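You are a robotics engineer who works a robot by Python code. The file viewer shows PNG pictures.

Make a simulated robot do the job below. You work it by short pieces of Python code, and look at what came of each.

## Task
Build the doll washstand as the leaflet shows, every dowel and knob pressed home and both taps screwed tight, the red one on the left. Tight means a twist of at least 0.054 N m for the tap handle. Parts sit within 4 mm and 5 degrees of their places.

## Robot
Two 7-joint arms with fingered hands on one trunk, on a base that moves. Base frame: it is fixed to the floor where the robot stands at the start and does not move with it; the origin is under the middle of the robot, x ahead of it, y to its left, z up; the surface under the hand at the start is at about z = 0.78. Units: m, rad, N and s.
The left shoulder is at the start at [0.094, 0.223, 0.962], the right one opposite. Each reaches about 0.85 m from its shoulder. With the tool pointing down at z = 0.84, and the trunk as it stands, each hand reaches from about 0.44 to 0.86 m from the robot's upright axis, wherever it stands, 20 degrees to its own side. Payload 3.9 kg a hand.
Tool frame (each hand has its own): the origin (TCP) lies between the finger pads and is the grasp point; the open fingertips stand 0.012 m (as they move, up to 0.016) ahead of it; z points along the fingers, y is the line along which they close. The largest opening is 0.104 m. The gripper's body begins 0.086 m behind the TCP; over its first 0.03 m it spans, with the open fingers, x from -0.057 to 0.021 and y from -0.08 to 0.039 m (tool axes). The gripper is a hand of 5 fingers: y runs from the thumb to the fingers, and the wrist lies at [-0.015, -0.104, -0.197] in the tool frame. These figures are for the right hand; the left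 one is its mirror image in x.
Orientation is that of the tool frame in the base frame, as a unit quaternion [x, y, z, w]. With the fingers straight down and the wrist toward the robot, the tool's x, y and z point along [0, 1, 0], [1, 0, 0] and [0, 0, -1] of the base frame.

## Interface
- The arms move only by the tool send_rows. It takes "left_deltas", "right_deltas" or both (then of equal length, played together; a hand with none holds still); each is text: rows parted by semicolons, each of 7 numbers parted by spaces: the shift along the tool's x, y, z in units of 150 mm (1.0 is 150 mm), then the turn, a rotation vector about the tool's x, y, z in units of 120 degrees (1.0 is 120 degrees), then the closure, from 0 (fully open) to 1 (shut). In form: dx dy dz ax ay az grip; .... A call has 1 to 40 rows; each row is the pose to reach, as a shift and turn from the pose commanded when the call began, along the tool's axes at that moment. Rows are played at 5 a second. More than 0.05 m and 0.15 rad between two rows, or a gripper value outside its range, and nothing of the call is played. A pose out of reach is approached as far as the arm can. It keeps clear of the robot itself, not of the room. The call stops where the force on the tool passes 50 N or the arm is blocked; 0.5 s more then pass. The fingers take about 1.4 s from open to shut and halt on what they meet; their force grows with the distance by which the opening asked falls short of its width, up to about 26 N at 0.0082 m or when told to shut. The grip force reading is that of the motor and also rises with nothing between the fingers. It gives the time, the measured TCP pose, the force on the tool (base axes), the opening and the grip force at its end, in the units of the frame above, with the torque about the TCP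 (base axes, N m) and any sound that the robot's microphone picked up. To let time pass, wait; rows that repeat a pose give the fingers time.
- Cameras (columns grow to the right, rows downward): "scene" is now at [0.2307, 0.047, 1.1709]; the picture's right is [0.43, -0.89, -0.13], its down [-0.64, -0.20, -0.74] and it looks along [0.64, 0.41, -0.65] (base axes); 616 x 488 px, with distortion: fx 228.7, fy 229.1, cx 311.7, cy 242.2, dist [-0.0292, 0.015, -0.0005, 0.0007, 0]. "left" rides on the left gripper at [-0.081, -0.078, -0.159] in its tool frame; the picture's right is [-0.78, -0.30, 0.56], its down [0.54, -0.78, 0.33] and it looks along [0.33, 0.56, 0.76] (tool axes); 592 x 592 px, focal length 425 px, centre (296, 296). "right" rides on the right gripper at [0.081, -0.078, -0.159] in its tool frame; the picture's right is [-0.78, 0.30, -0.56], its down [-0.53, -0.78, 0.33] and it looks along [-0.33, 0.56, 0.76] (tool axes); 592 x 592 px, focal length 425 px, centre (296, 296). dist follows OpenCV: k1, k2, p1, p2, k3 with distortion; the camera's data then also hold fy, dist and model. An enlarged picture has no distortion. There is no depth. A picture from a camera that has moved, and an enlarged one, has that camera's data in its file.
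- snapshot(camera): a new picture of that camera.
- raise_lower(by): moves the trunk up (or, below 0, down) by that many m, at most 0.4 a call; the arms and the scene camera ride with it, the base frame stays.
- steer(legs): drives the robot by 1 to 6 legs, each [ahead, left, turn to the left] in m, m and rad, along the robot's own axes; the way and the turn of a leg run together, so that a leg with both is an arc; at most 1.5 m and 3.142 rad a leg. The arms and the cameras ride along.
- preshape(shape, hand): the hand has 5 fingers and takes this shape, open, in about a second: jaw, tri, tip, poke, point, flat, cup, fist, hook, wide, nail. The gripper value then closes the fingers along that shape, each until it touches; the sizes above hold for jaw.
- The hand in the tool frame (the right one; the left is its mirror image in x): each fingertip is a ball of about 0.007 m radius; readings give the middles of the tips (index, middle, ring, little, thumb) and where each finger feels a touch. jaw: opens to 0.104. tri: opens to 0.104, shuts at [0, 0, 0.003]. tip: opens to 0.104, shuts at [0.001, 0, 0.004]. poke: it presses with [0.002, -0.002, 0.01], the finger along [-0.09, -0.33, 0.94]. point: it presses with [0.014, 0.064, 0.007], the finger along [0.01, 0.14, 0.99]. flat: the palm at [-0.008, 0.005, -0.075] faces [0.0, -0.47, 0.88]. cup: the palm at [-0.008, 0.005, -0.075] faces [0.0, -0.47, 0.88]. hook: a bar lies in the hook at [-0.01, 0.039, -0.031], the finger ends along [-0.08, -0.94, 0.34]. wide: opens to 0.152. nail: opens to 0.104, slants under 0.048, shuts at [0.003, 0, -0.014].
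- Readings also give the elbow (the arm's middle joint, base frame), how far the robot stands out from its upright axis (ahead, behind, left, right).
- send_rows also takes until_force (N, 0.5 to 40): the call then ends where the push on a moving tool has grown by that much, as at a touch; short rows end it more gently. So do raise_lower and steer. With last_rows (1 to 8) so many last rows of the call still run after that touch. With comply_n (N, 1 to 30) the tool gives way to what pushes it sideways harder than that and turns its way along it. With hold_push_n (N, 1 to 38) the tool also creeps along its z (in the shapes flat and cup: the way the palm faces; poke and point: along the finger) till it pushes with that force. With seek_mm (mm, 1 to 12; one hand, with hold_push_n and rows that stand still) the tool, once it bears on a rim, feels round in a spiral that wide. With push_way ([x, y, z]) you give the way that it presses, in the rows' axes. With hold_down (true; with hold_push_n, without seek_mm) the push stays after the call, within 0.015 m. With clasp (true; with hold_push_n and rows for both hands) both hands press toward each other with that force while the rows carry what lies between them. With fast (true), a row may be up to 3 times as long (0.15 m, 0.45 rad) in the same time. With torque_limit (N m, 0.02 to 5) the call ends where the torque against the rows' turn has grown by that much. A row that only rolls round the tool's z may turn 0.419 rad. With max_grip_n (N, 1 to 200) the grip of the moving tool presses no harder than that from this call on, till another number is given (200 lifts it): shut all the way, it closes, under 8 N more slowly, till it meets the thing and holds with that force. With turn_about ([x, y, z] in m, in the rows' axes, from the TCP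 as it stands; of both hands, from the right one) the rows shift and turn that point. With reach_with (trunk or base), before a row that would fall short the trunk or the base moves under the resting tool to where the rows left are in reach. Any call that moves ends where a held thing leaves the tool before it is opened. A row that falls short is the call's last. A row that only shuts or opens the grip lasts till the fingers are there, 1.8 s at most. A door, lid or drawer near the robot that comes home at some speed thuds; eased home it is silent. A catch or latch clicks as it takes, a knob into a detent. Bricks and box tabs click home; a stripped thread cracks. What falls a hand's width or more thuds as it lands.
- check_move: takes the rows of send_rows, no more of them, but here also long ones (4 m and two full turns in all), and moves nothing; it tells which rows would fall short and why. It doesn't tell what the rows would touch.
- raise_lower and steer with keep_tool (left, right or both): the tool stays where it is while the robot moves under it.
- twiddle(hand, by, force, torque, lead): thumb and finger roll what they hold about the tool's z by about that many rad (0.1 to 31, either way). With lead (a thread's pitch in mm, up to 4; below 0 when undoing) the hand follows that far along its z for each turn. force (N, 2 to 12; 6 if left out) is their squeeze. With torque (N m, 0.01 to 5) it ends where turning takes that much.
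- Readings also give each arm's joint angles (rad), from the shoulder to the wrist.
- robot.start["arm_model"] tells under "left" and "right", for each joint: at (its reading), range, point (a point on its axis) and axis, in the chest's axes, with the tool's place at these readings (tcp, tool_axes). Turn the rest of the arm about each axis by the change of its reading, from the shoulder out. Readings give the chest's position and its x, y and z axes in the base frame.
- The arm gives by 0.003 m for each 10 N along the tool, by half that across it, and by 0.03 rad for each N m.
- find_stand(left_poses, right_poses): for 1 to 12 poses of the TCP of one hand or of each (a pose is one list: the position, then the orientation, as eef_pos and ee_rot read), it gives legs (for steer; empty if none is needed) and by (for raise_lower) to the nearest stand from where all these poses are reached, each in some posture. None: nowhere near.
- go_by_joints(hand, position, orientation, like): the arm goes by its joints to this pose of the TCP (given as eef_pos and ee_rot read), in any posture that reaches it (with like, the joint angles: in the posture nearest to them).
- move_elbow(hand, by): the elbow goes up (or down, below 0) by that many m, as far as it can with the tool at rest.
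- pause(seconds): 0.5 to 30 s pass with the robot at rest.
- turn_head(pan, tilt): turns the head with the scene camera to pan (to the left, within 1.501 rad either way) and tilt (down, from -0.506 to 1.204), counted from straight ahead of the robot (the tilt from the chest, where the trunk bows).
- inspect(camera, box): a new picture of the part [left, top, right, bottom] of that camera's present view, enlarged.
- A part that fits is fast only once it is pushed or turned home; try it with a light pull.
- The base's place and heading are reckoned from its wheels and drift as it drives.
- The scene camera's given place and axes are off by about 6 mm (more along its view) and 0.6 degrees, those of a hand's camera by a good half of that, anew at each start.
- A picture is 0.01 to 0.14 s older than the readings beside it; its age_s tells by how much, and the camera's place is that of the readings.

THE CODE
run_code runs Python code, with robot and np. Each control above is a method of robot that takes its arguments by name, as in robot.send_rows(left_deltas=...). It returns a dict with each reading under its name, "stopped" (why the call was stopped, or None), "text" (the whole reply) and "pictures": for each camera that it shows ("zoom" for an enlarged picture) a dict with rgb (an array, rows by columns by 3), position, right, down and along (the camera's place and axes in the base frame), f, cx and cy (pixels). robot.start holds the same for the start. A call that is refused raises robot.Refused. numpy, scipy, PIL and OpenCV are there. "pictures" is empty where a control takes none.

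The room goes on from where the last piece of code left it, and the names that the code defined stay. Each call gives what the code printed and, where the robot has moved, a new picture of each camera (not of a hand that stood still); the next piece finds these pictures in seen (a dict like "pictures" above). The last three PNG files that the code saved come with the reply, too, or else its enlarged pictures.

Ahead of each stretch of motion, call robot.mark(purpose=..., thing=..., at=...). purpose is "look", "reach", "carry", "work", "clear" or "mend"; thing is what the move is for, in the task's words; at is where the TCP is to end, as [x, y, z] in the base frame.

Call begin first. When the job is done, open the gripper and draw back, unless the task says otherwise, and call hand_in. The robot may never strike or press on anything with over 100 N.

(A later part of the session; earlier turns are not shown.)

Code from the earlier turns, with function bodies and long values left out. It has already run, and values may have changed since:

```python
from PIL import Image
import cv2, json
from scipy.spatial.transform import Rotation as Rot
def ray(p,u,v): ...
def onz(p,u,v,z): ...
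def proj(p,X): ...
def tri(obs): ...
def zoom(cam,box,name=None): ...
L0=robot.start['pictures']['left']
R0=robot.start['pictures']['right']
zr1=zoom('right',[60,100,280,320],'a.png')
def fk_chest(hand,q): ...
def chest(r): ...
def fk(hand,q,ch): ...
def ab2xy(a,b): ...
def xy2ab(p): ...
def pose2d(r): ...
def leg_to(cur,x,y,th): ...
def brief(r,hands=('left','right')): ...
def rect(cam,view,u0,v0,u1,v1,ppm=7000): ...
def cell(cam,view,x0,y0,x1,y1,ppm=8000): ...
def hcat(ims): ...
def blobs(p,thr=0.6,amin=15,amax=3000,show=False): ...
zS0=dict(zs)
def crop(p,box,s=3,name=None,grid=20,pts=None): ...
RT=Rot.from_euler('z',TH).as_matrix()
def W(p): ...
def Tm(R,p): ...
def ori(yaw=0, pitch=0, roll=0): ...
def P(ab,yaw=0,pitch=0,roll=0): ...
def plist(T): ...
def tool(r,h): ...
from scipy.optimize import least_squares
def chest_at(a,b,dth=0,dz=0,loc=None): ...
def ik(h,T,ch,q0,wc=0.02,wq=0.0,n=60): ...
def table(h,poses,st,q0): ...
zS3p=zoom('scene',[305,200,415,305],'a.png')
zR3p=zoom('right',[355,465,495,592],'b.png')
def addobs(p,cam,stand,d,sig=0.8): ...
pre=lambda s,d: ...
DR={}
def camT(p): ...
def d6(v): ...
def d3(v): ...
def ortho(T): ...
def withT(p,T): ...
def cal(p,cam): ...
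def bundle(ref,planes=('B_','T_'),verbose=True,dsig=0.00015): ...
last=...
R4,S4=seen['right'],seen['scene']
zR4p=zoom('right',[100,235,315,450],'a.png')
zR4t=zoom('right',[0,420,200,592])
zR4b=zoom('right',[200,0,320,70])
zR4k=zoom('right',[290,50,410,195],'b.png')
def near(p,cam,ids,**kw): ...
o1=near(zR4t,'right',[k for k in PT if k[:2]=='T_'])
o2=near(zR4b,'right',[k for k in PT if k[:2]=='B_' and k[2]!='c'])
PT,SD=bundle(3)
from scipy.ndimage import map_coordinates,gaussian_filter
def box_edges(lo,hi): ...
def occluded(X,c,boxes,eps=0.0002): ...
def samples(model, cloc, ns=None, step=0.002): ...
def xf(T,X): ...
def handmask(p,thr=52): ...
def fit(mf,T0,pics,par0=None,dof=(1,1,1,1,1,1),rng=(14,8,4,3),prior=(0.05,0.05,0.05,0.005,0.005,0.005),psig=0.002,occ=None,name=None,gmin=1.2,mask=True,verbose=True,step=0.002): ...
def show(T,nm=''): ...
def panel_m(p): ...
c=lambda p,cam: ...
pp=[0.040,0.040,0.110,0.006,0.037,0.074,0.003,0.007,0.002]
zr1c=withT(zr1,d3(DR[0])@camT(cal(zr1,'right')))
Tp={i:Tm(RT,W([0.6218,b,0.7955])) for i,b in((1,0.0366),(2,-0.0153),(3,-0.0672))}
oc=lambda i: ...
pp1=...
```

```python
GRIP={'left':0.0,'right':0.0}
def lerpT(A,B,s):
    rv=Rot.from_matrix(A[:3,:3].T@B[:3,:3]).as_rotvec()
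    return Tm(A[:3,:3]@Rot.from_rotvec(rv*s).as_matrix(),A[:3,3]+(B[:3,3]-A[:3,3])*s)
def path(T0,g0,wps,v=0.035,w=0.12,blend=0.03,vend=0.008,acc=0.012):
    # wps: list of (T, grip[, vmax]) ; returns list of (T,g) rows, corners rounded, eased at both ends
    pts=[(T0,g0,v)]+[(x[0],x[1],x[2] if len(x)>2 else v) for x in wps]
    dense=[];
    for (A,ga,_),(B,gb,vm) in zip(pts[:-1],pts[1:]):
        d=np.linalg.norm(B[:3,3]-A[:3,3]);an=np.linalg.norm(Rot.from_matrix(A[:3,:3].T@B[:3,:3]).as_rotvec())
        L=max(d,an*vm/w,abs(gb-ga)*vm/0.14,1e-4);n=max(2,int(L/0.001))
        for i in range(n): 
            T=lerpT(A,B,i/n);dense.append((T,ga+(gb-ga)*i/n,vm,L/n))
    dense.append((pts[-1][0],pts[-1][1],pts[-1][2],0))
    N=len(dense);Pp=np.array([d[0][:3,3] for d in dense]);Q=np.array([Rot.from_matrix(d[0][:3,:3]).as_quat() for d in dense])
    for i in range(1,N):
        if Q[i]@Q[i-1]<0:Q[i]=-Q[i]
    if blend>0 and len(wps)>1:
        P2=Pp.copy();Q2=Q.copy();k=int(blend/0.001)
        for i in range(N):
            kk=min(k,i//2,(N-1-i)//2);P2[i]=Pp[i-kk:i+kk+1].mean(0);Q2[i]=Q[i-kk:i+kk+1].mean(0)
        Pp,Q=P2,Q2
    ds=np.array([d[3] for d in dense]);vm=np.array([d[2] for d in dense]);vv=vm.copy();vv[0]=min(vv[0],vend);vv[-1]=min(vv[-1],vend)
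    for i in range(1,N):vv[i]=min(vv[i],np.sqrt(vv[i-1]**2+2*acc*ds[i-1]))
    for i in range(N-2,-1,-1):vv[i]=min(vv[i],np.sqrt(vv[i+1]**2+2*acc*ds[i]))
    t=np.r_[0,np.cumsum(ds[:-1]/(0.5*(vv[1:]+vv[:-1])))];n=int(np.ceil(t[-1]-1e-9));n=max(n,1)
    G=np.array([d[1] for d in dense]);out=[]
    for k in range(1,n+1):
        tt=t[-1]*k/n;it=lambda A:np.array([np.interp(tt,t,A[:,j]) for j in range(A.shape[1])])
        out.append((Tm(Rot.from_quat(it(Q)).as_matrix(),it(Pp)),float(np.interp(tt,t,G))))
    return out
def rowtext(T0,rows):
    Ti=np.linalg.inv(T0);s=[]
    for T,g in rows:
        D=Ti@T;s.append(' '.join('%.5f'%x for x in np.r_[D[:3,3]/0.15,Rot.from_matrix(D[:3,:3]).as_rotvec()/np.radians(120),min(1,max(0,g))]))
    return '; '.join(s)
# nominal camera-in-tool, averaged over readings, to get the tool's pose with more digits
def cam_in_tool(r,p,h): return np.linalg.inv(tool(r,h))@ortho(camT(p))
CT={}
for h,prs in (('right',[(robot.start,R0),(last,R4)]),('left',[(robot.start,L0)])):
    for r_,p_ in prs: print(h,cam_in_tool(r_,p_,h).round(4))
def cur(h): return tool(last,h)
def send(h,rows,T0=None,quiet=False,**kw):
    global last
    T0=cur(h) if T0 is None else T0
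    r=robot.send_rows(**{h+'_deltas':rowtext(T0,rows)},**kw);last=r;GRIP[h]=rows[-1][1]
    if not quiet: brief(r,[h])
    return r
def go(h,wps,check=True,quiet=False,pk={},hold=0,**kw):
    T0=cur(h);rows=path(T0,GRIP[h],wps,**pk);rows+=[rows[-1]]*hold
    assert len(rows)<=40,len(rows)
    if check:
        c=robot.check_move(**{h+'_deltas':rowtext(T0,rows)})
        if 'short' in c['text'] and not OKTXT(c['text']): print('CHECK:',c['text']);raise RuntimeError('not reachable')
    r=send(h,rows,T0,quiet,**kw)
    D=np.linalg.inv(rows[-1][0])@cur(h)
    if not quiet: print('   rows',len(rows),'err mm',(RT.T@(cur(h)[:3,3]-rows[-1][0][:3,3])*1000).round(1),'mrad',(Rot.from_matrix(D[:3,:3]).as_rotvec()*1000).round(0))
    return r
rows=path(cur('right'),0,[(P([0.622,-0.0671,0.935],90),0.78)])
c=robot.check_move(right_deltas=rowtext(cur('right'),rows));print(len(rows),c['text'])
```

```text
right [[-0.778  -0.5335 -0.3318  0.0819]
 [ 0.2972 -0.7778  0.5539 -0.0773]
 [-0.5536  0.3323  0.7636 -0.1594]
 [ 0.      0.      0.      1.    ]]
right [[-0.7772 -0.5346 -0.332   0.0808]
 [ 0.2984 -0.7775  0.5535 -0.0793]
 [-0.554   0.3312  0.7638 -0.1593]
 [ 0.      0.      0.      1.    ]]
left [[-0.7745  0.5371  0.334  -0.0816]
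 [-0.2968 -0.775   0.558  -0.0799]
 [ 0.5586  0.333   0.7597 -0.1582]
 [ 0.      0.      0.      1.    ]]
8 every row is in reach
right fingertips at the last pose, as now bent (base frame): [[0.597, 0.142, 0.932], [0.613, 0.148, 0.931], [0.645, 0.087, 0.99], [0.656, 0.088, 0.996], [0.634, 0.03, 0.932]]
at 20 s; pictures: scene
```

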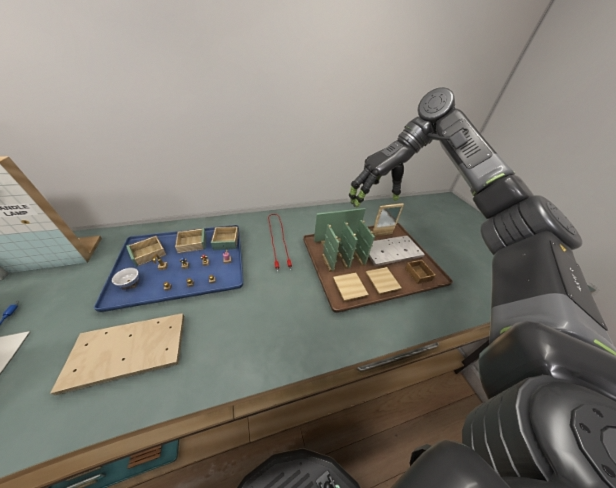

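```python
OKTXT=lambda t:t.startswith('every row is in reach')
def go(h,wps,check=True,quiet=False,pk={},hold=0,**kw):
    T0=cur(h);rows=path(T0,GRIP[h],wps,**pk);rows+=[rows[-1]]*hold
    assert len(rows)<=40,len(rows)
    if check:
        c=robot.check_move(**{h+'_deltas':rowtext(T0,rows)})
        if not OKTXT(c['text']): print('CHECK:',c['text']);raise RuntimeError('not reachable')
    r=send(h,rows,T0,quiet,**kw)
    D=np.linalg.inv(rows[-1][0])@cur(h)
    if not quiet: print('   rows',len(rows),'err mm',(RT.T@(cur(h)[:3,3]-rows[-1][0][:3,3])*1000).round(1),'mrad',(Rot.from_matrix(D[:3,:3]).as_rotvec()*1000).round(0))
    return r
r=go('right',[(P([0.622,-0.0671,0.94],90),0.78),(P([0.622,-0.0671,0.891],90),0.78,0.015)])
print(r['right_fingertips'],list(r['pictures']))
p=robot.snapshot(camera='right')['pictures']['right'];print(cam_in_tool(r,p,'right').round(4))
z1=zoom('right',[150,250,400,500],'a.png');z2=zoom('scene',[320,190,420,270],'b.png')
```

```text
t 22.3 stopped: None base [-0.0297, 0.2692, 0.512]
right pos [0.6188, 0.0885, 0.8905] ab [ 0.6215 -0.0673  0.8905] q [-0.126, 0.992, 0.001, -0.001] F [0.4, -0.3, -0.1] M [0.0, -0.03, 0.02] open 0.0218 gf 0.0 j [1.398, 1.23, -1.063, 1.152, 2.032, -1.607, -1.367]
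  > right joints allow a turn about the tool's z of: [4.363, -1.571]
   rows 11 err mm [-0.5 -0.2 -0.5] mrad [-2.  2. -3.]
[[0.0074, 0.0174, 0.0042], [-0.0095, 0.0184, 0.0038], [-0.0252, -0.0071, -0.0559], [-0.0356, -0.008, -0.0619], [-0.0002, -0.0192, 0.0029]] []
[[-0.7759 -0.5338 -0.3361  0.0806]
 [ 0.2934 -0.7771  0.5569 -0.0795]
 [-0.5584  0.3335  0.7596 -0.159 ]
 [ 0.      0.      0.      1.    ]]
at 22 s; pictures: scene, right, a.png, b.png
```

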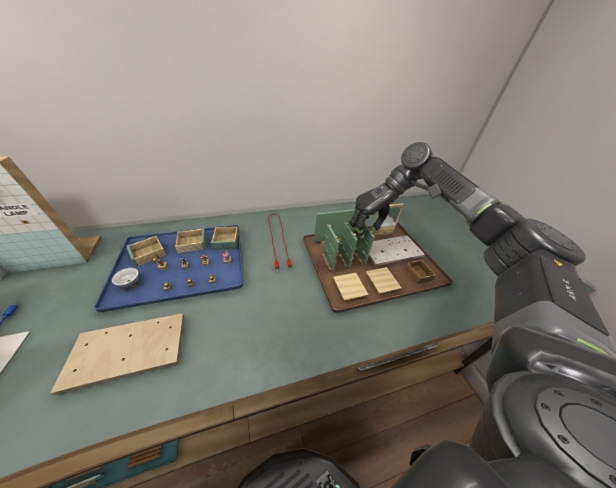

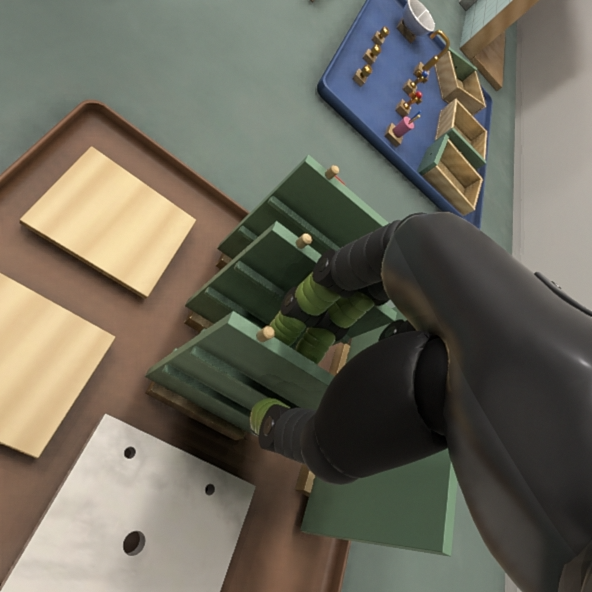

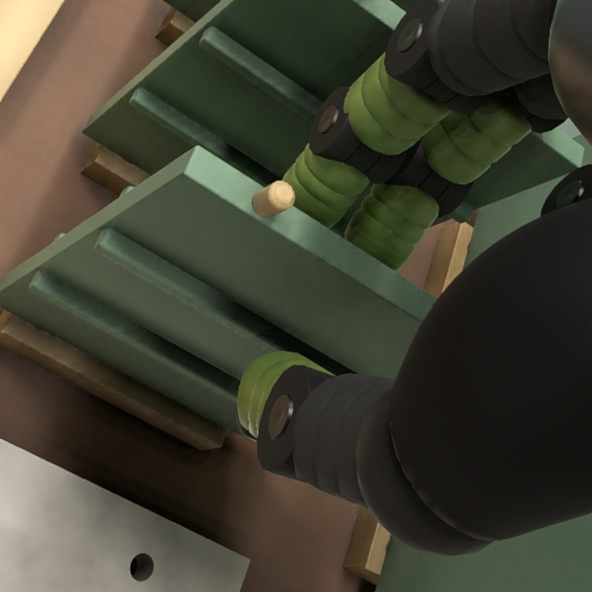

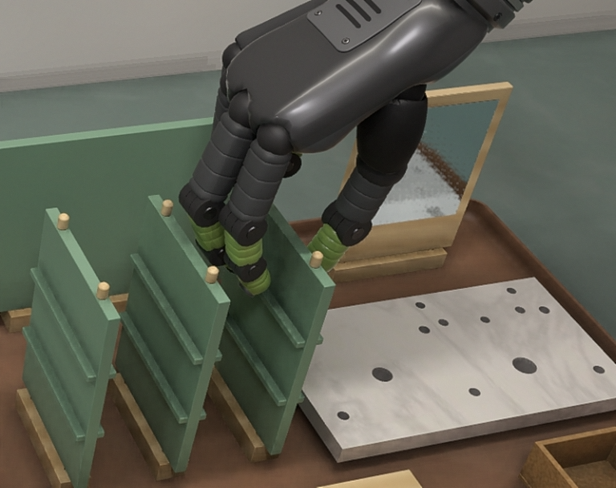

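```python
CTS={'right':[cam_in_tool(robot.start,R0,'right'),cam_in_tool(last,p,'right')],'left':[cam_in_tool(robot.start,L0,'left')]}
CTS['right'].append(Tm(np.array([[-0.7772,-0.5346,-0.332],[0.2984,-0.7775,0.5535],[-0.554,0.3312,0.7638]]),[0.0808,-0.0793,-0.1593]))
MIR=np.diag([-1.,1,1,1])
def ctavg(h):
    L=[ortho(T) for T in CTS['right']]+[ortho(MIR@T@MIR) for T in CTS['left']]
    T=Tm(Rot.from_matrix([t[:3,:3] for t in L]).mean().as_matrix(),np.mean([t[:3,3] for t in L],0))
    return T if h=='right' else MIR@T@MIR
def snap(h):
    r=robot.snapshot(camera=h);return r['pictures'][h]
_lastlog={}
def cur(h):
    p=snap(h)
    if _lastlog.get(h)!=tuple(last[h+'_eef_pos']):
        T=cam_in_tool(last,p,h)
        if np.linalg.norm(T[:3,3]-ctavg(h)[:3,3])<0.003: CTS[h].append(T)
        _lastlog[h]=tuple(last[h+'_eef_pos'])
    return ortho(camT(p))@np.linalg.inv(ctavg(h))
pp=[0.040,0.040,0.110,0.006,0.037,0.0745,0.003,0.007,0.001]
PAN=panel_m(pp)
T_,_=fit(PAN,Tp[3],[cal(z1,'right')],occ=oc(3));show(T_);show(cur('right'),'tool')
robot.mark(purpose='reach',thing='side panel',at=list(map(float,W([0.622,-0.067,0.891]))))
T0=cur('right');r=send('right',[(T0,1.0)],T0);print(r['right_fingertips'])
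```

```text
fit n [323] med [0.46] moved [-12.7   5.7   4.    1.6   1.9  -6.5] sd [1.66 1.23 1.62 0.13 0.19 0.67] par []
 ab [ 0.6237 -0.0653  0.7898] rpy [-0.74  0.36  0.11]
tool ab [ 0.6224 -0.0675  0.8908] rpy [ 179.75   -0.01 -179.94]
t 23.7 stopped: None base [-0.0297, 0.2692, 0.512]
right pos [0.619, 0.0887, 0.8907] ab [ 0.6217 -0.0672  0.8907] q [-0.126, 0.992, 0.001, 0.0] F [0.5, 0.1, 1.2] M [0.03, -0.02, -0.01] open 0.0002 gf 26.4 j [1.398, 1.23, -1.063, 1.152, 2.032, -1.606, -1.367]
  > left_mean force: [-0.22, -0.1, -0.04]
  > right_mean force: [-0.17, 0.05, 0.16]
  > right_touch: [[0.0087, 0.0036, 0.0037], [-0.0071, 0.0036, 0.004], -, -, [-0.0007, -0.0028, 0.0031]]
  > right joints allow a turn about the tool's z of: [4.363, -1.571]
[[0.0096, 0.0086, 0.0046], [-0.0065, 0.0093, 0.0033], [-0.0255, -0.0072, -0.0578], [-0.0364, -0.0083, -0.0636], [0.0003, -0.0063, 0.0038]]
at 24 s; pictures: scene, right
```

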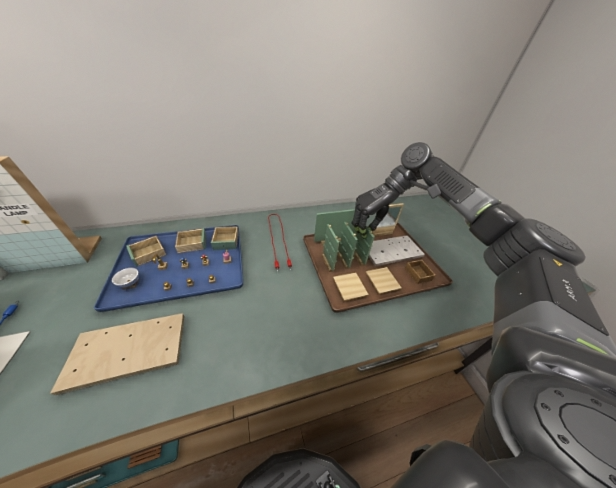

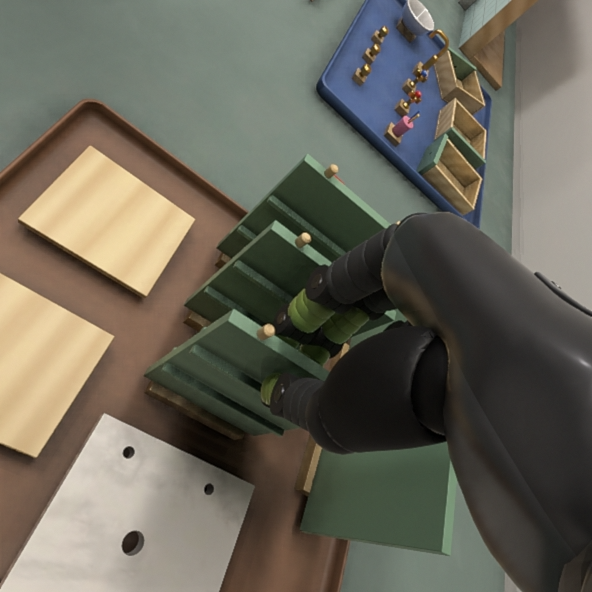

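```python
robot.mark(purpose='carry',thing='side panel',at=list(map(float,W([0.484,0.610,0.89]))))
last=robot.turn_head(pan=-0.25,tilt=0.65)
r=go('right',[(P([0.622,-0.0672,0.912],90),1,0.008),(P([0.622,-0.0672,0.928],90),1,0.015),(P([0.52,-0.0672,0.932],90),1),(P([0.484,0.05,0.935],90),1),(P([0.484,0.58,0.93],90),1),(P([0.484,0.610,0.912],90),1,0.015)],pk=dict(v=0.04,blend=0.012))
print(r['right_fingertips'])
def zoomat(cam,pts,margin=6,name=None,minw=None):
    p=snap(cam);uv=proj(cal(p,cam),np.array(pts));lo=uv.min(0)-margin;hi=uv.max(0)+margin;H_,W_=p['rgb'].shape[:2]
    mw=minw or 0
    for i in(0,1):
        if hi[i]-lo[i]<mw: m=(hi[i]+lo[i])/2;lo[i]=m-mw/2;hi[i]=m+mw/2
    return cal(zoom(cam,[max(0,lo[0]),max(0,lo[1]),min(W_,hi[0]),min(H_,hi[1])],name),cam)
def corners(T,lo,hi): return xf(T,np.array([[x,y,z] for x in(lo[0],hi[0]) for y in(lo[1],hi[1]) for z in(lo[2],hi[2])]))
Tg=cur('right')@np.linalg.inv(P([0.6222,-0.0673,0.8908],90))@Tp[3];show(Tg,'panel guess')
za=zoomat('right',corners(Tg,[-0.045,-0.02,-0.025],[0.045,0.01,0.12]),name='a.png');zb_=zoomat('scene',corners(Tg,[-0.045,-0.01,-0.025],[0.045,0.01,0.12]),name='b.png')
```

```text
t 31.5 stopped: None base [-0.0297, 0.2692, 0.512]
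right pos [0.3198, 0.7118, 0.9097] ab [0.486  0.6106 0.9097] q [-0.125, 0.992, -0.003, 0.0] F [-0.2, 0.5, -0.5] M [-0.02, 0.05, -0.03] open 0.0002 gf 25.6 j [1.733, -0.129, -1.492, 1.03, 1.658, -1.012, -0.175]
  > right_touch: [[0.004, -0.0051, -0.0037], [-0.0105, 0.0105, 0.0046], -, -, [-0.0122, 0.005, 0.0002]]
  > right joints allow a turn about the tool's z of: [1.396, -0.524]
   rows 27 err mm [ 2.5  1.6 -2.7] mrad [ 5. -1. -0.]
[[0.008, -0.0023, -0.0012], [-0.0074, 0.0119, 0.0064], [-0.0254, -0.0041, -0.0653], [-0.0372, -0.005, -0.07], [-0.0158, 0.0027, -0.0021]]
panel guess ab [0.4865 0.6113 0.8148] rpy [-0.3  -0.02 -0.11]
at 31 s; pictures: scene, right, a.png, b.png
```

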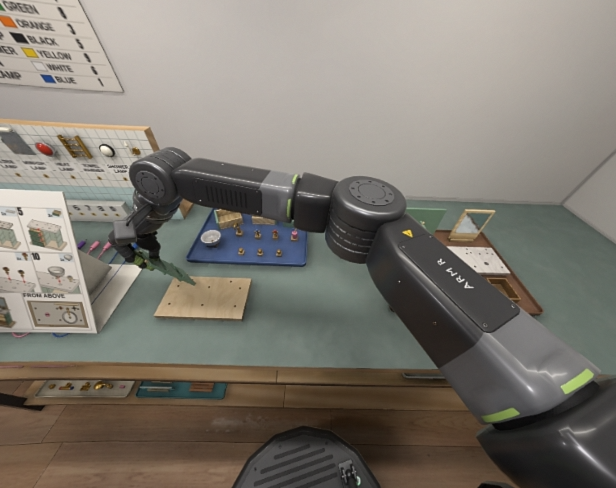

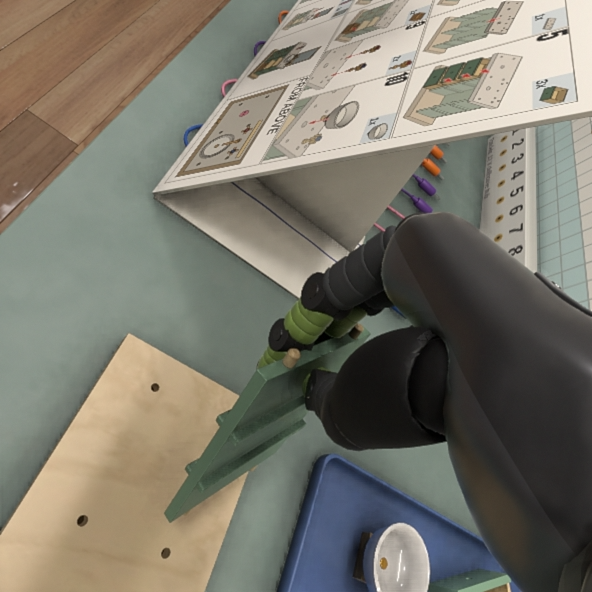

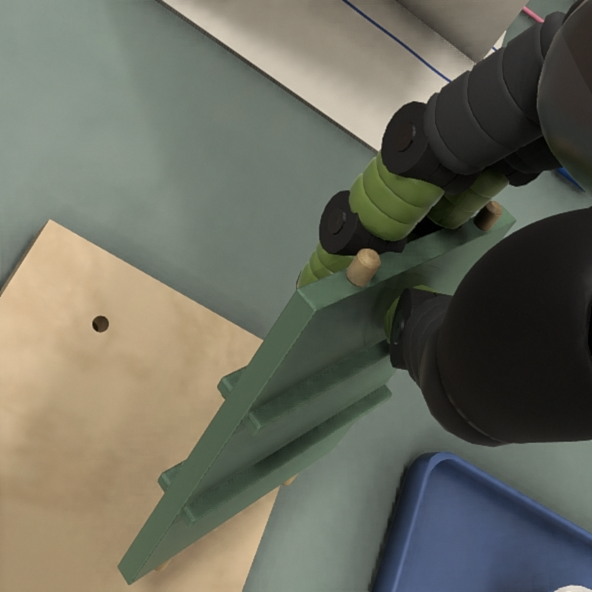

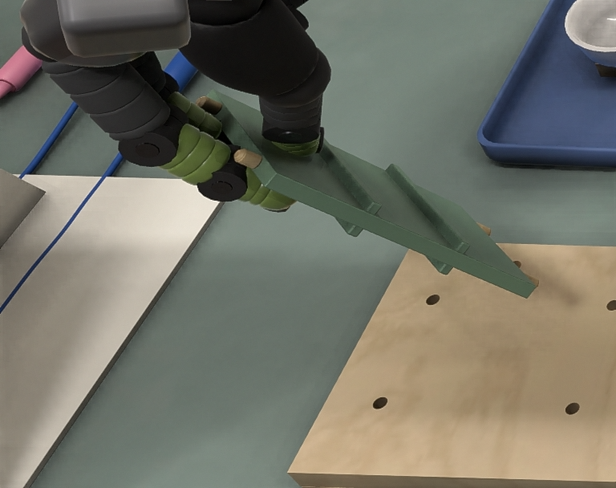

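```python
def pnp(T0,obs,prior=None):
    def f(x):
        T=T0@d6(x);res=[(proj(p,xf(T,np.array([X],float)))[0]-uv) for p,X,uv in obs]
        return np.concatenate(res+[x/np.array(prior or [5,5,5,1,1,1])])
    s=least_squares(f,np.zeros(6),x_scale=0.01);print('pnp res',s.fun[:-6].round(1));return T0@d6(s.x)
obs=[(za,[-0.04,-0.003,0.11],(314,313)),(za,[-0.04,0.003,0.11],(297,290)),(za,[-0.04,-0.003,0],(129,585)),(za,[-0.04,0.003,0],(117,567)),(za,[-0.025,0,0.117],(370,258)),(za,[0.025,0,0.117],(495,209)),
(zb_,[-0.04,-0.003,0.11],(276,173)),(zb_,[-0.04,0.003,0.11],(269,189)),(zb_,[-0.04,0.003,0],(528,298)),(zb_,[-0.04,-0.003,0],(536,286)),(zb_,[-0.025,0,0.117],(237,154))]
Th=pnp(Tg,obs);show(Th)
_fit=fit
def grid(outs):
    if len(outs)<=2: return hcat(outs)
    a,b=hcat(outs[:2]),hcat(outs[2:4]);w=max(a.shape[1],b.shape[1])
    return np.vstack([np.pad(i,((0,4),(0,w-i.shape[1]),(0,0))) for i in(a,b)])
def overlay(items,pics,name,k=1.5):
    outs=[]
    for p in pics:
        im=cv2.resize(p['rgb'],None,fx=k,fy=k,interpolation=cv2.INTER_CUBIC)
        for (T,m),col in zip(items,[(255,0,0),(0,255,255),(255,255,0),(255,0,255)]*5):
            cl=xf(np.linalg.inv(T),np.array(p['position'])[None])[0];X,_,_=samples(m,cl,step=0.0015);Xw=xf(T,X);ok=np.ones(len(X),bool)
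            for To,mo in items:
                Ti=np.linalg.inv(To);ok&=~occluded(xf(Ti,Xw),xf(Ti,np.array(p['position'])[None])[0],mo.get('boxes',[])+mo.get('occ',[]))
            for u,v in proj(p,Xw[ok]) if ok.any() else []:
                if abs(u)<3000 and abs(v)<3000: cv2.circle(im,(int(round((u+0.5)*k-0.5)),int(round((v+0.5)*k-0.5))),1,col,-1)
        outs.append(im)
    Image.fromarray(grid(outs)).save(name)
PAN=panel_m(pp);PAN['cyls']+=[([s*0.025,0,-0.0005],[s*0.025,0,-0.006],0.0025) for s in(-1,1)]
Th,_=fit(PAN,Th,[za,zb_],rng=(8,4,3));show(Th)
overlay([(Th,PAN)],[za,zb_],'a.png')
print(np.linalg.inv(cur('right'))@Th)
zoom('scene',[385,190,550,330],'b.png');
```

```text
pnp res [ 0.8  0.9 -1.3  0.7  0.9  1.3  0.7 -0.9  0.4  0.7 -1.2  0.8  0.5  0.4 -5.1 -1.1 -1.3  1.   0.6  0.5  0.7  0.5]
 ab [0.5145 0.5754 0.8262] rpy [-26.52  11.92  47.36]
fit n [367, 449] med [0.48, 0.95] moved [ 0.1  3.6  9.  -0.6  0.4  1. ] sd [0.71 1.79 0.99 0.22 0.07 0.23] par []
 ab [0.5137 0.5756 0.827 ] rpy [-26.44  12.34  47.73]
[[-0.6569  0.7269  0.2001 -0.0271]
 [ 0.7239  0.5341  0.4367 -0.0356]
 [ 0.2106  0.4317 -0.8771  0.0825]
 [ 0.      0.      0.      1.    ]]
at 31 s; pictures: a.png, b.png
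```

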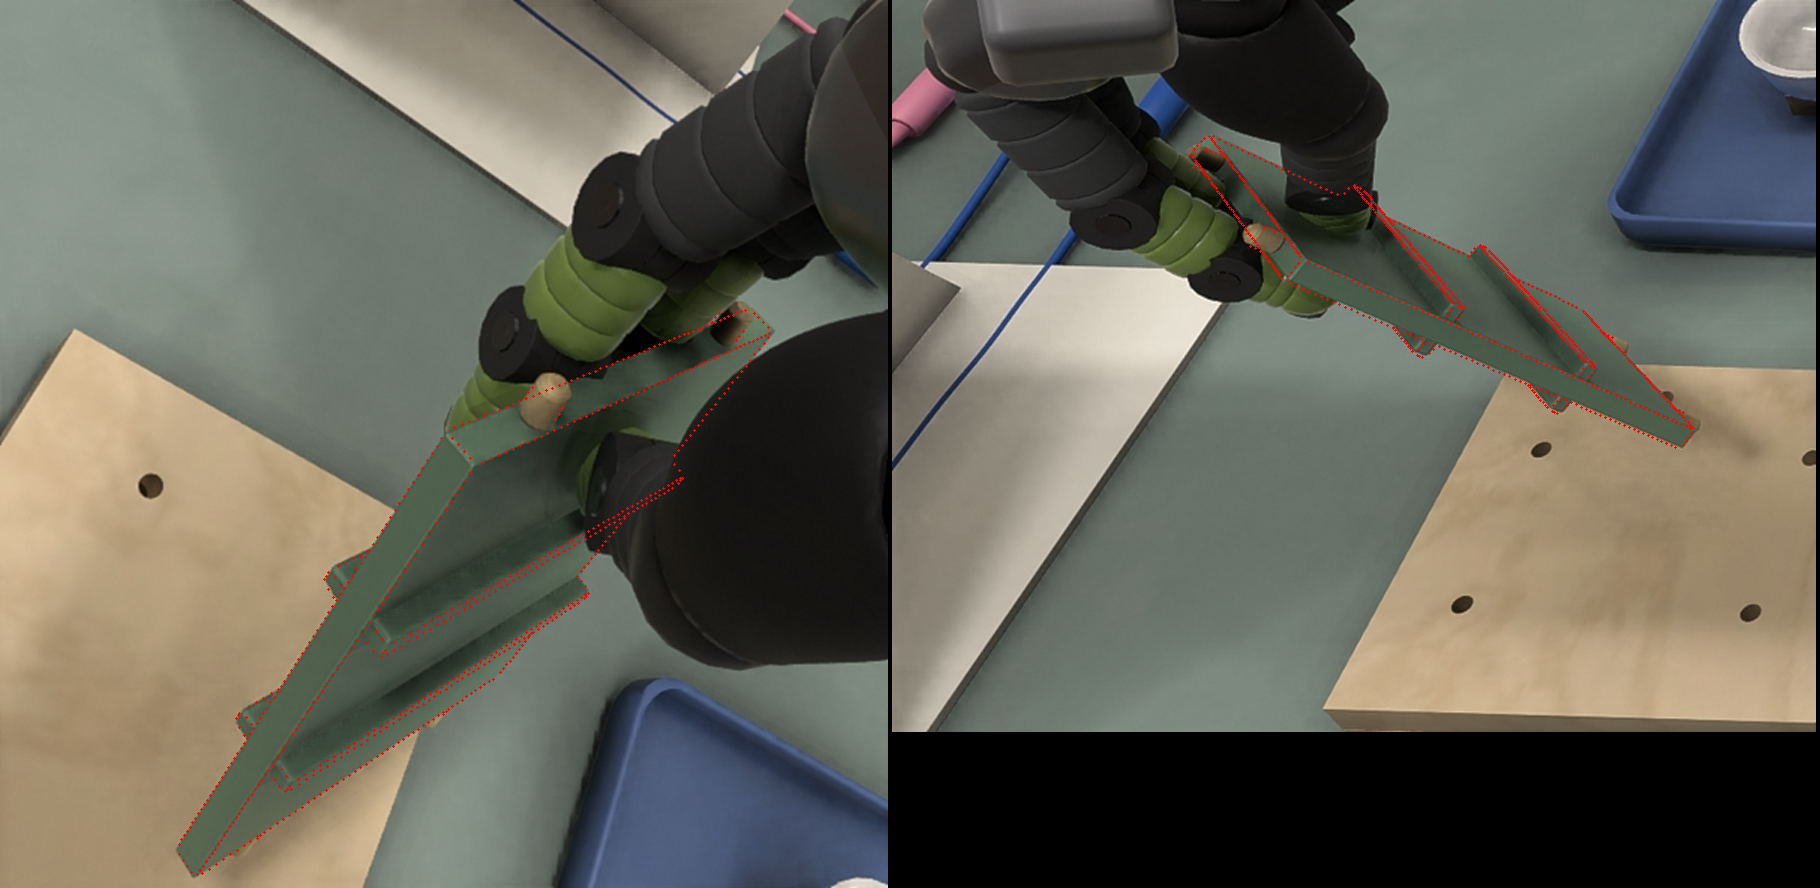

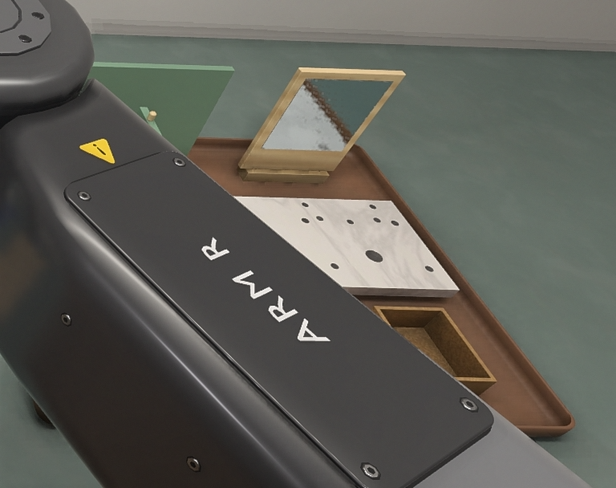

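```python
def frame_from(pts_local,pts_world):
    A=np.array(pts_local,float);B=np.array(pts_world);a=A.mean(0);b=B.mean(0)
    H=(A-a)[:,:2].T@(B-b)[:,:2];th=np.arctan2(H[0,1]-H[1,0],H[0,0]+H[1,1]);R=Rot.from_euler('z',th).as_matrix();return Tm(R,b-R@a)
BH=dict(LF=(-0.025,0.078,0),LB=(0.025,0.078,0),MF=(-0.025,0,0),MB=(0.025,0,0),RF=(-0.025,-0.078,0),RB=(0.025,-0.078,0))
TB=frame_from(list(BH.values()),[PT['B_'+k] for k in BH]);show(TB,'base')
for k in ['BL','BR','cLB','cLF','cRB','cRF']: print(k,xf(np.linalg.inv(TB),PT['B_'+k][None])[0])
TTop=frame_from(list(BH.values()),[PT['T_'+k] for k in BH]);show(TTop,'top')
for k in ['cup','basin','spout','tapL','tapR','mirL','mirR']: print(k,xf(np.linalg.inv(TTop),PT['T_'+k][None])[0])
BH.update(BL=(0.0443,0.05,0),BR=(0.0443,-0.05,0))
BASE=dict(boxes=[([-0.056,-0.1,-0.014],[0.056,0.1,0])],circles=[(v,(0,0,1),0.0026) for v in BH.values()])
def tr(x,y,z): return Tm(np.eye(3),[x,y,z])
Gp=np.linalg.inv(cur('right'))@Th
tgt=TB@tr(0,0.078,0.020)@np.linalg.inv(Gp);show(tgt,'tool')
robot.mark(purpose='mend',thing='side panel',at=list(map(float,tgt[:3,3])))
r=go('right',[(tgt,1)],pk=dict(w=0.1));print(r['right_fingertips'])
Tg=cur('right')@Gp
za=zoomat('right',np.vstack([corners(Tg,[-0.045,-0.01,-0.025],[0.045,0.01,0.12])]));zb_=zoomat('scene',corners(Tg,[-0.045,-0.01,-0.025],[0.045,0.01,0.12]))
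overlay([(Tg,PAN),(TB,BASE)],[za,zb_],'a.png')
```

```text
base ab [0.4836 0.5322 0.7952] rpy [ 0.    0.   -0.35]
BL [ 0.0441  0.05   -0.    ]
BR [ 0.044 -0.05   0.   ]
cLB [ 0.056   0.0996 -0.    ]
cLF [-0.0562  0.0996 -0.    ]
cRB [ 0.0557 -0.1003  0.    ]
cRF [-0.0561 -0.1002 -0.    ]
top ab [ 0.6188 -0.1886  0.802 ] rpy [ 0.    0.   -0.13]
cup [-0.0021  0.042   0.    ]
basin [-0.0129 -0.039  -0.    ]
spout [ 0.0249 -0.0388  0.    ]
tapL [ 0.028 -0.014 -0.   ]
tapR [ 0.0279 -0.0639  0.    ]
mirL [ 0.0441 -0.009  -0.    ]
mirR [ 0.0442 -0.0691  0.    ]
tool ab [0.4747 0.6134 0.9086] rpy [153.53 -11.54 131.76]
t 34.1 stopped: None base [-0.0297, 0.2692, 0.512]
right pos [0.3081, 0.7097, 0.9083] ab [0.4741 0.6114 0.9083] q [0.306, 0.919, 0.248, -0.027] F [0.6, 0.6, -0.9] M [0.0, -0.02, 0.03] open 0.0002 gf 25.8 j [1.6, 0.005, -1.595, 1.662, 0.386, -1.138, 1.592]
  > right_touch: [[0.0001, -0.0051, -0.0016], [-0.0096, 0.0102, 0.0027], -, -, [-0.0116, 0.0067, -0.0006]]
  > right joints allow a turn about the tool's z of: [1.396, -1.92]
   rows 12 err mm [ 0.6 -1.2  0.8] mrad [-0.  0.  3.]
[[0.0047, -0.0031, -0.0002], [-0.0063, 0.0116, 0.0062], [-0.0254, -0.0041, -0.0653], [-0.0372, -0.005, -0.07], [-0.0159, 0.004, -0.0026]]
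at 34 s; pictures: scene, right, a.png
```

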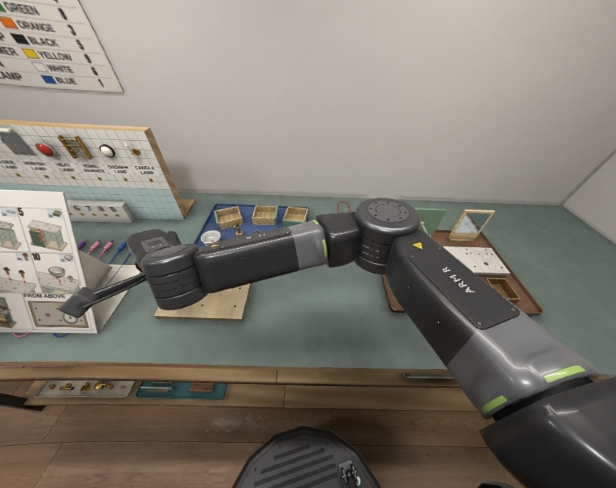

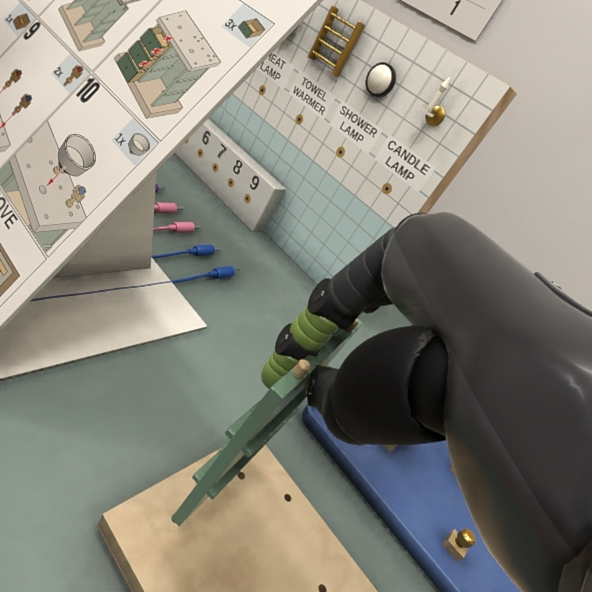

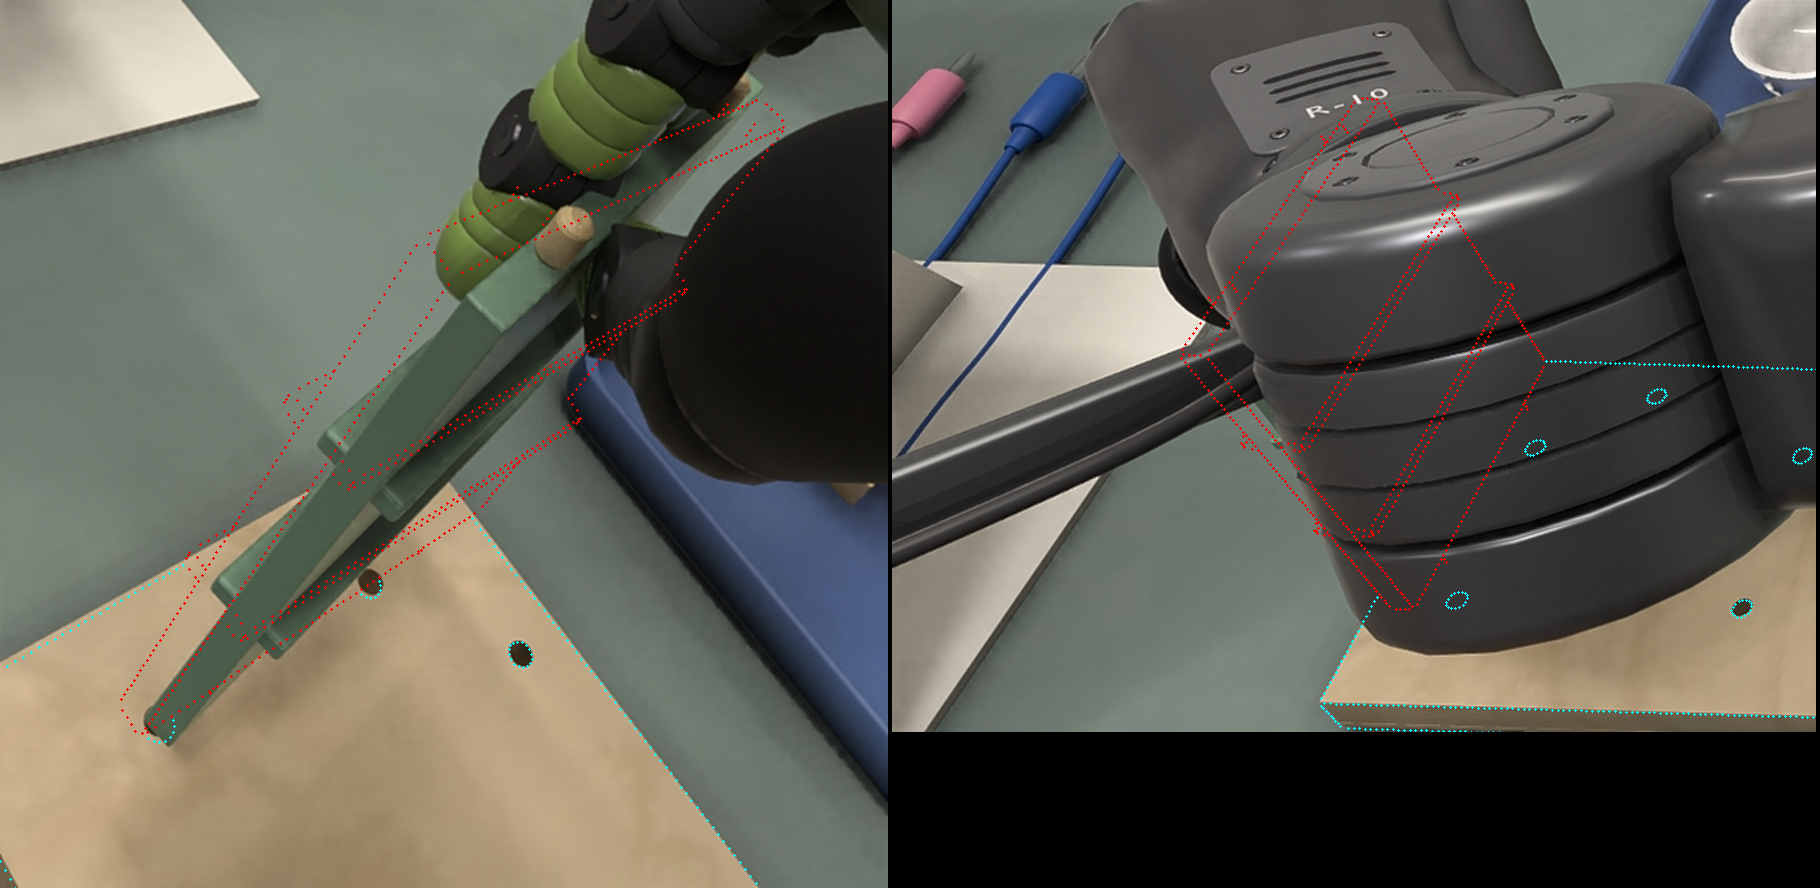

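```python
obs=[(za,[-0.04,-0.003,0.11],(336,220)),(za,[-0.04,0.003,0.11],(311,199)),(za,[-0.04,-0.003,0],(113,497)),(za,[-0.04,0.003,0],(96,483)),(za,[-0.025,0,0.117],(383,148)),(za,[0.04,-0.003,0.11],(509,60)),(za,[0.025,0,0.117],(491,57))]
Th=pnp(Tg,obs);show(Th)
T0=cur('right');r=send('right',[(T0,1.0)]*3,T0,max_grip_n=9);print(r['right_fingertips'])
za=zoomat('right',np.vstack([corners(Tg,[-0.045,-0.03,-0.025],[0.045,0.03,0.12])]))
overlay([(Th,PAN),(TB,BASE)],[za],'a.png')
```

```text
pnp res [-0.5  2.4 -1.2 -1.6  0.5  2.8  0.1 -3.1  2.2 -0.8 -1.1  2.3 -0.  -2.2]
 ab [0.4871 0.6124 0.8158] rpy [ 2.08 -1.44 10.02]
t 35.1 stopped: None base [-0.0297, 0.2692, 0.512]
right pos [0.308, 0.71, 0.9085] ab [0.4741 0.6117 0.9085] q [0.305, 0.919, 0.247, -0.027] F [-0.6, 0.6, -1.0] M [-0.02, 0.01, 0.01] open 0.0002 gf 9.9 j [1.6, 0.005, -1.595, 1.662, 0.387, -1.136, 1.59]
  > left_mean force: [-0.18, -0.01, -0.13]
  > right_mean force: [-0.16, -0.03, -0.31]
  > right_touch: [[0.0046, -0.0018, -0.0005], [-0.0105, 0.01, 0.0043], -, -, [-0.0117, 0.0051, 0.001]]
  > right joints allow a turn about the tool's z of: [1.396, -1.92]
[[0.0076, 0.002, 0.0022], [-0.0083, 0.0128, 0.0073], [-0.0242, -0.004, -0.066], [-0.0372, -0.0057, -0.0697], [-0.0154, 0.0024, -0.001]]
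at 35 s; pictures: scene, a.png
```

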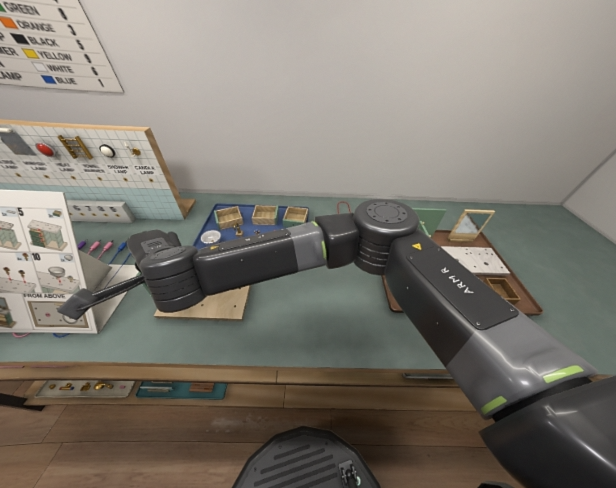

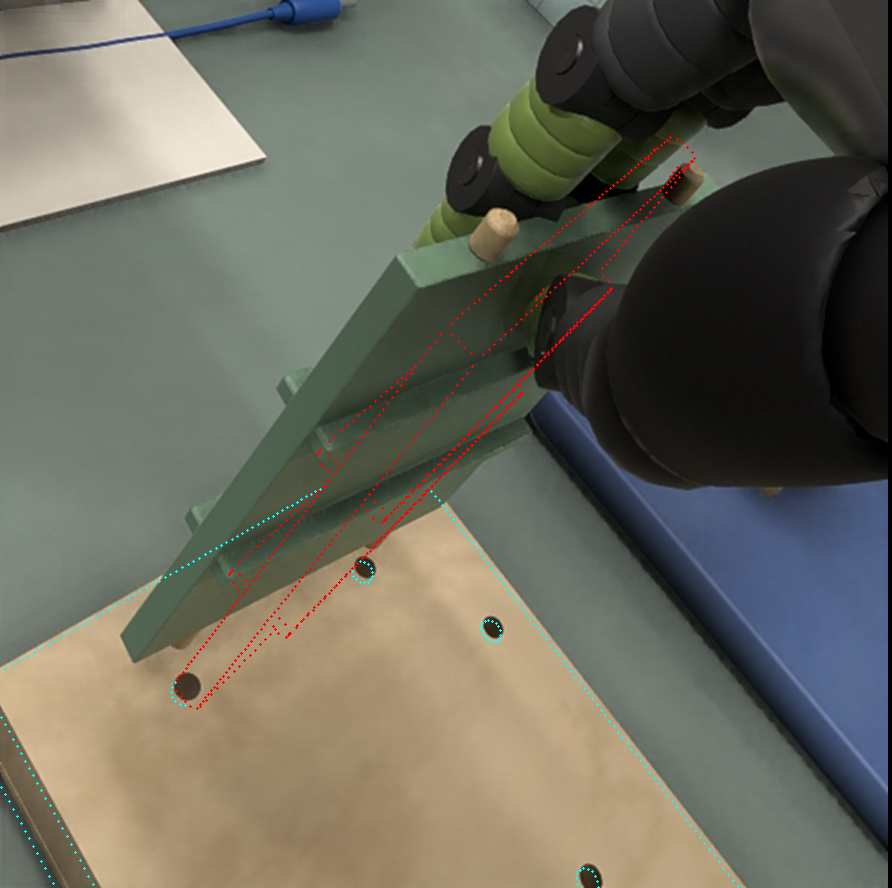

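```python
obs=[(za,[-0.04,-0.003,0.11],(277,192)),(za,[-0.04,0.003,0.11],(264,170)),(za,[-0.04,-0.003,0],(89,441)),(za,[-0.04,0.003,0],(80,424)),(za,[-0.025,0,0.117],(337,145)),(za,[0.025,0,0.117],(461,115))]
Th=pnp(Th,obs);show(Th)
Th,pq=fit(panel_m,Th,[za],pp,psig=np.array([1e-5,1e-5,1e-5,1e-5,2e-3,2e-3,1e-3,1e-3,1e-3]),rng=(8,4,3));show(Th)
overlay([(Th,panel_m(pq)),(TB,BASE)],[za],'a.png')
last=robot.pause(seconds=1.0);print(last['right_fingertips'])
za2=zoomat('right',np.vstack([corners(Th,[-0.045,-0.01,-0.025],[0.045,0.01,0.12])]))
Th2,_=fit(panel_m(pq),Th,[za2],rng=(8,4,3));show(Th2)
```

```text
pnp res [ 1.6  0.  -1.2 -0.9  0.3  1.5 -0.2 -1.6 -0.6  1.1  0.1 -0.2]
 ab [0.483  0.6145 0.8153] rpy [ 2.47  1.28 -5.19]
fit n [401] med [0.23] moved [ 3.9 -4.3  3.  -0.9 -0.2  1.6] sd [0.95 1.84 0.95 0.26 0.11 0.36] par [ 40.    40.   110.     5.62  37.67  75.85   0.     6.72   0.77]
 ab [0.4821 0.6142 0.8169] rpy [ 2.69  1.02 -5.04]
[[0.0076, 0.0036, 0.0016], [-0.0071, 0.0133, 0.0067], [-0.0242, -0.004, -0.066], [-0.0372, -0.0057, -0.0697], [-0.0134, 0.0006, -0.0011]]
fit n [298] med [0.58] moved [ -2.1  60.3 -39.6   9.2   3.4  -9. ] sd [1.69 3.47 1.86 0.42 0.15 0.63] par []
 ab [0.4914 0.6172 0.8079] rpy [ 2.47  4.58 -7.15]
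at 36 s; pictures: scene, a.png
```

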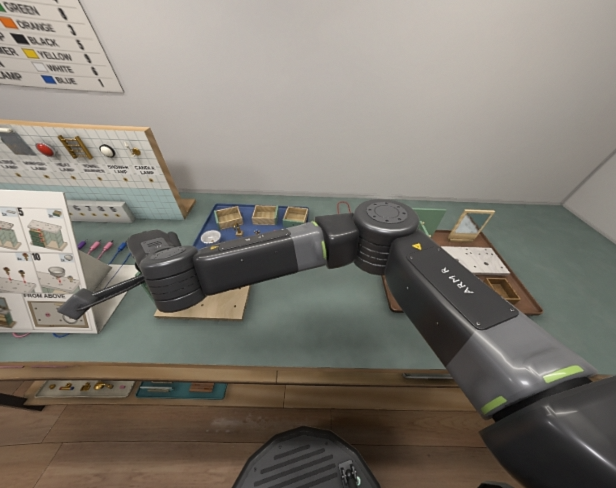

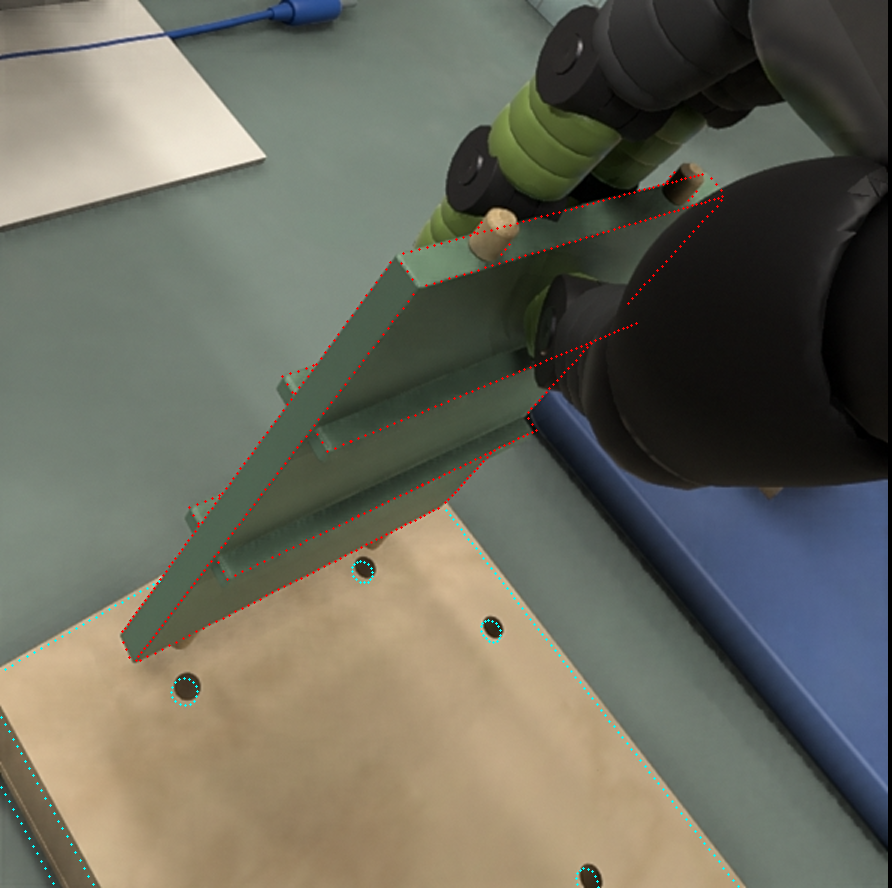

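```python
last=robot.pause(seconds=2.0);print(last['right_fingertips'],last['right_grasp_force'])
za3=zoomat('right',np.vstack([corners(Th,[-0.045,-0.01,-0.025],[0.045,0.03,0.12])]),name='b.png')
overlay([(Th,PAN),(TB,BASE)],[za2,za3],'a.png')
```

```text
[[0.0076, 0.0036, 0.0016], [-0.0082, 0.0128, 0.0071], [-0.0242, -0.004, -0.066], [-0.0372, -0.0057, -0.0697], [-0.0134, 0.0006, -0.0011]] 8.7
at 38 s; pictures: scene, b.png, a.png
```

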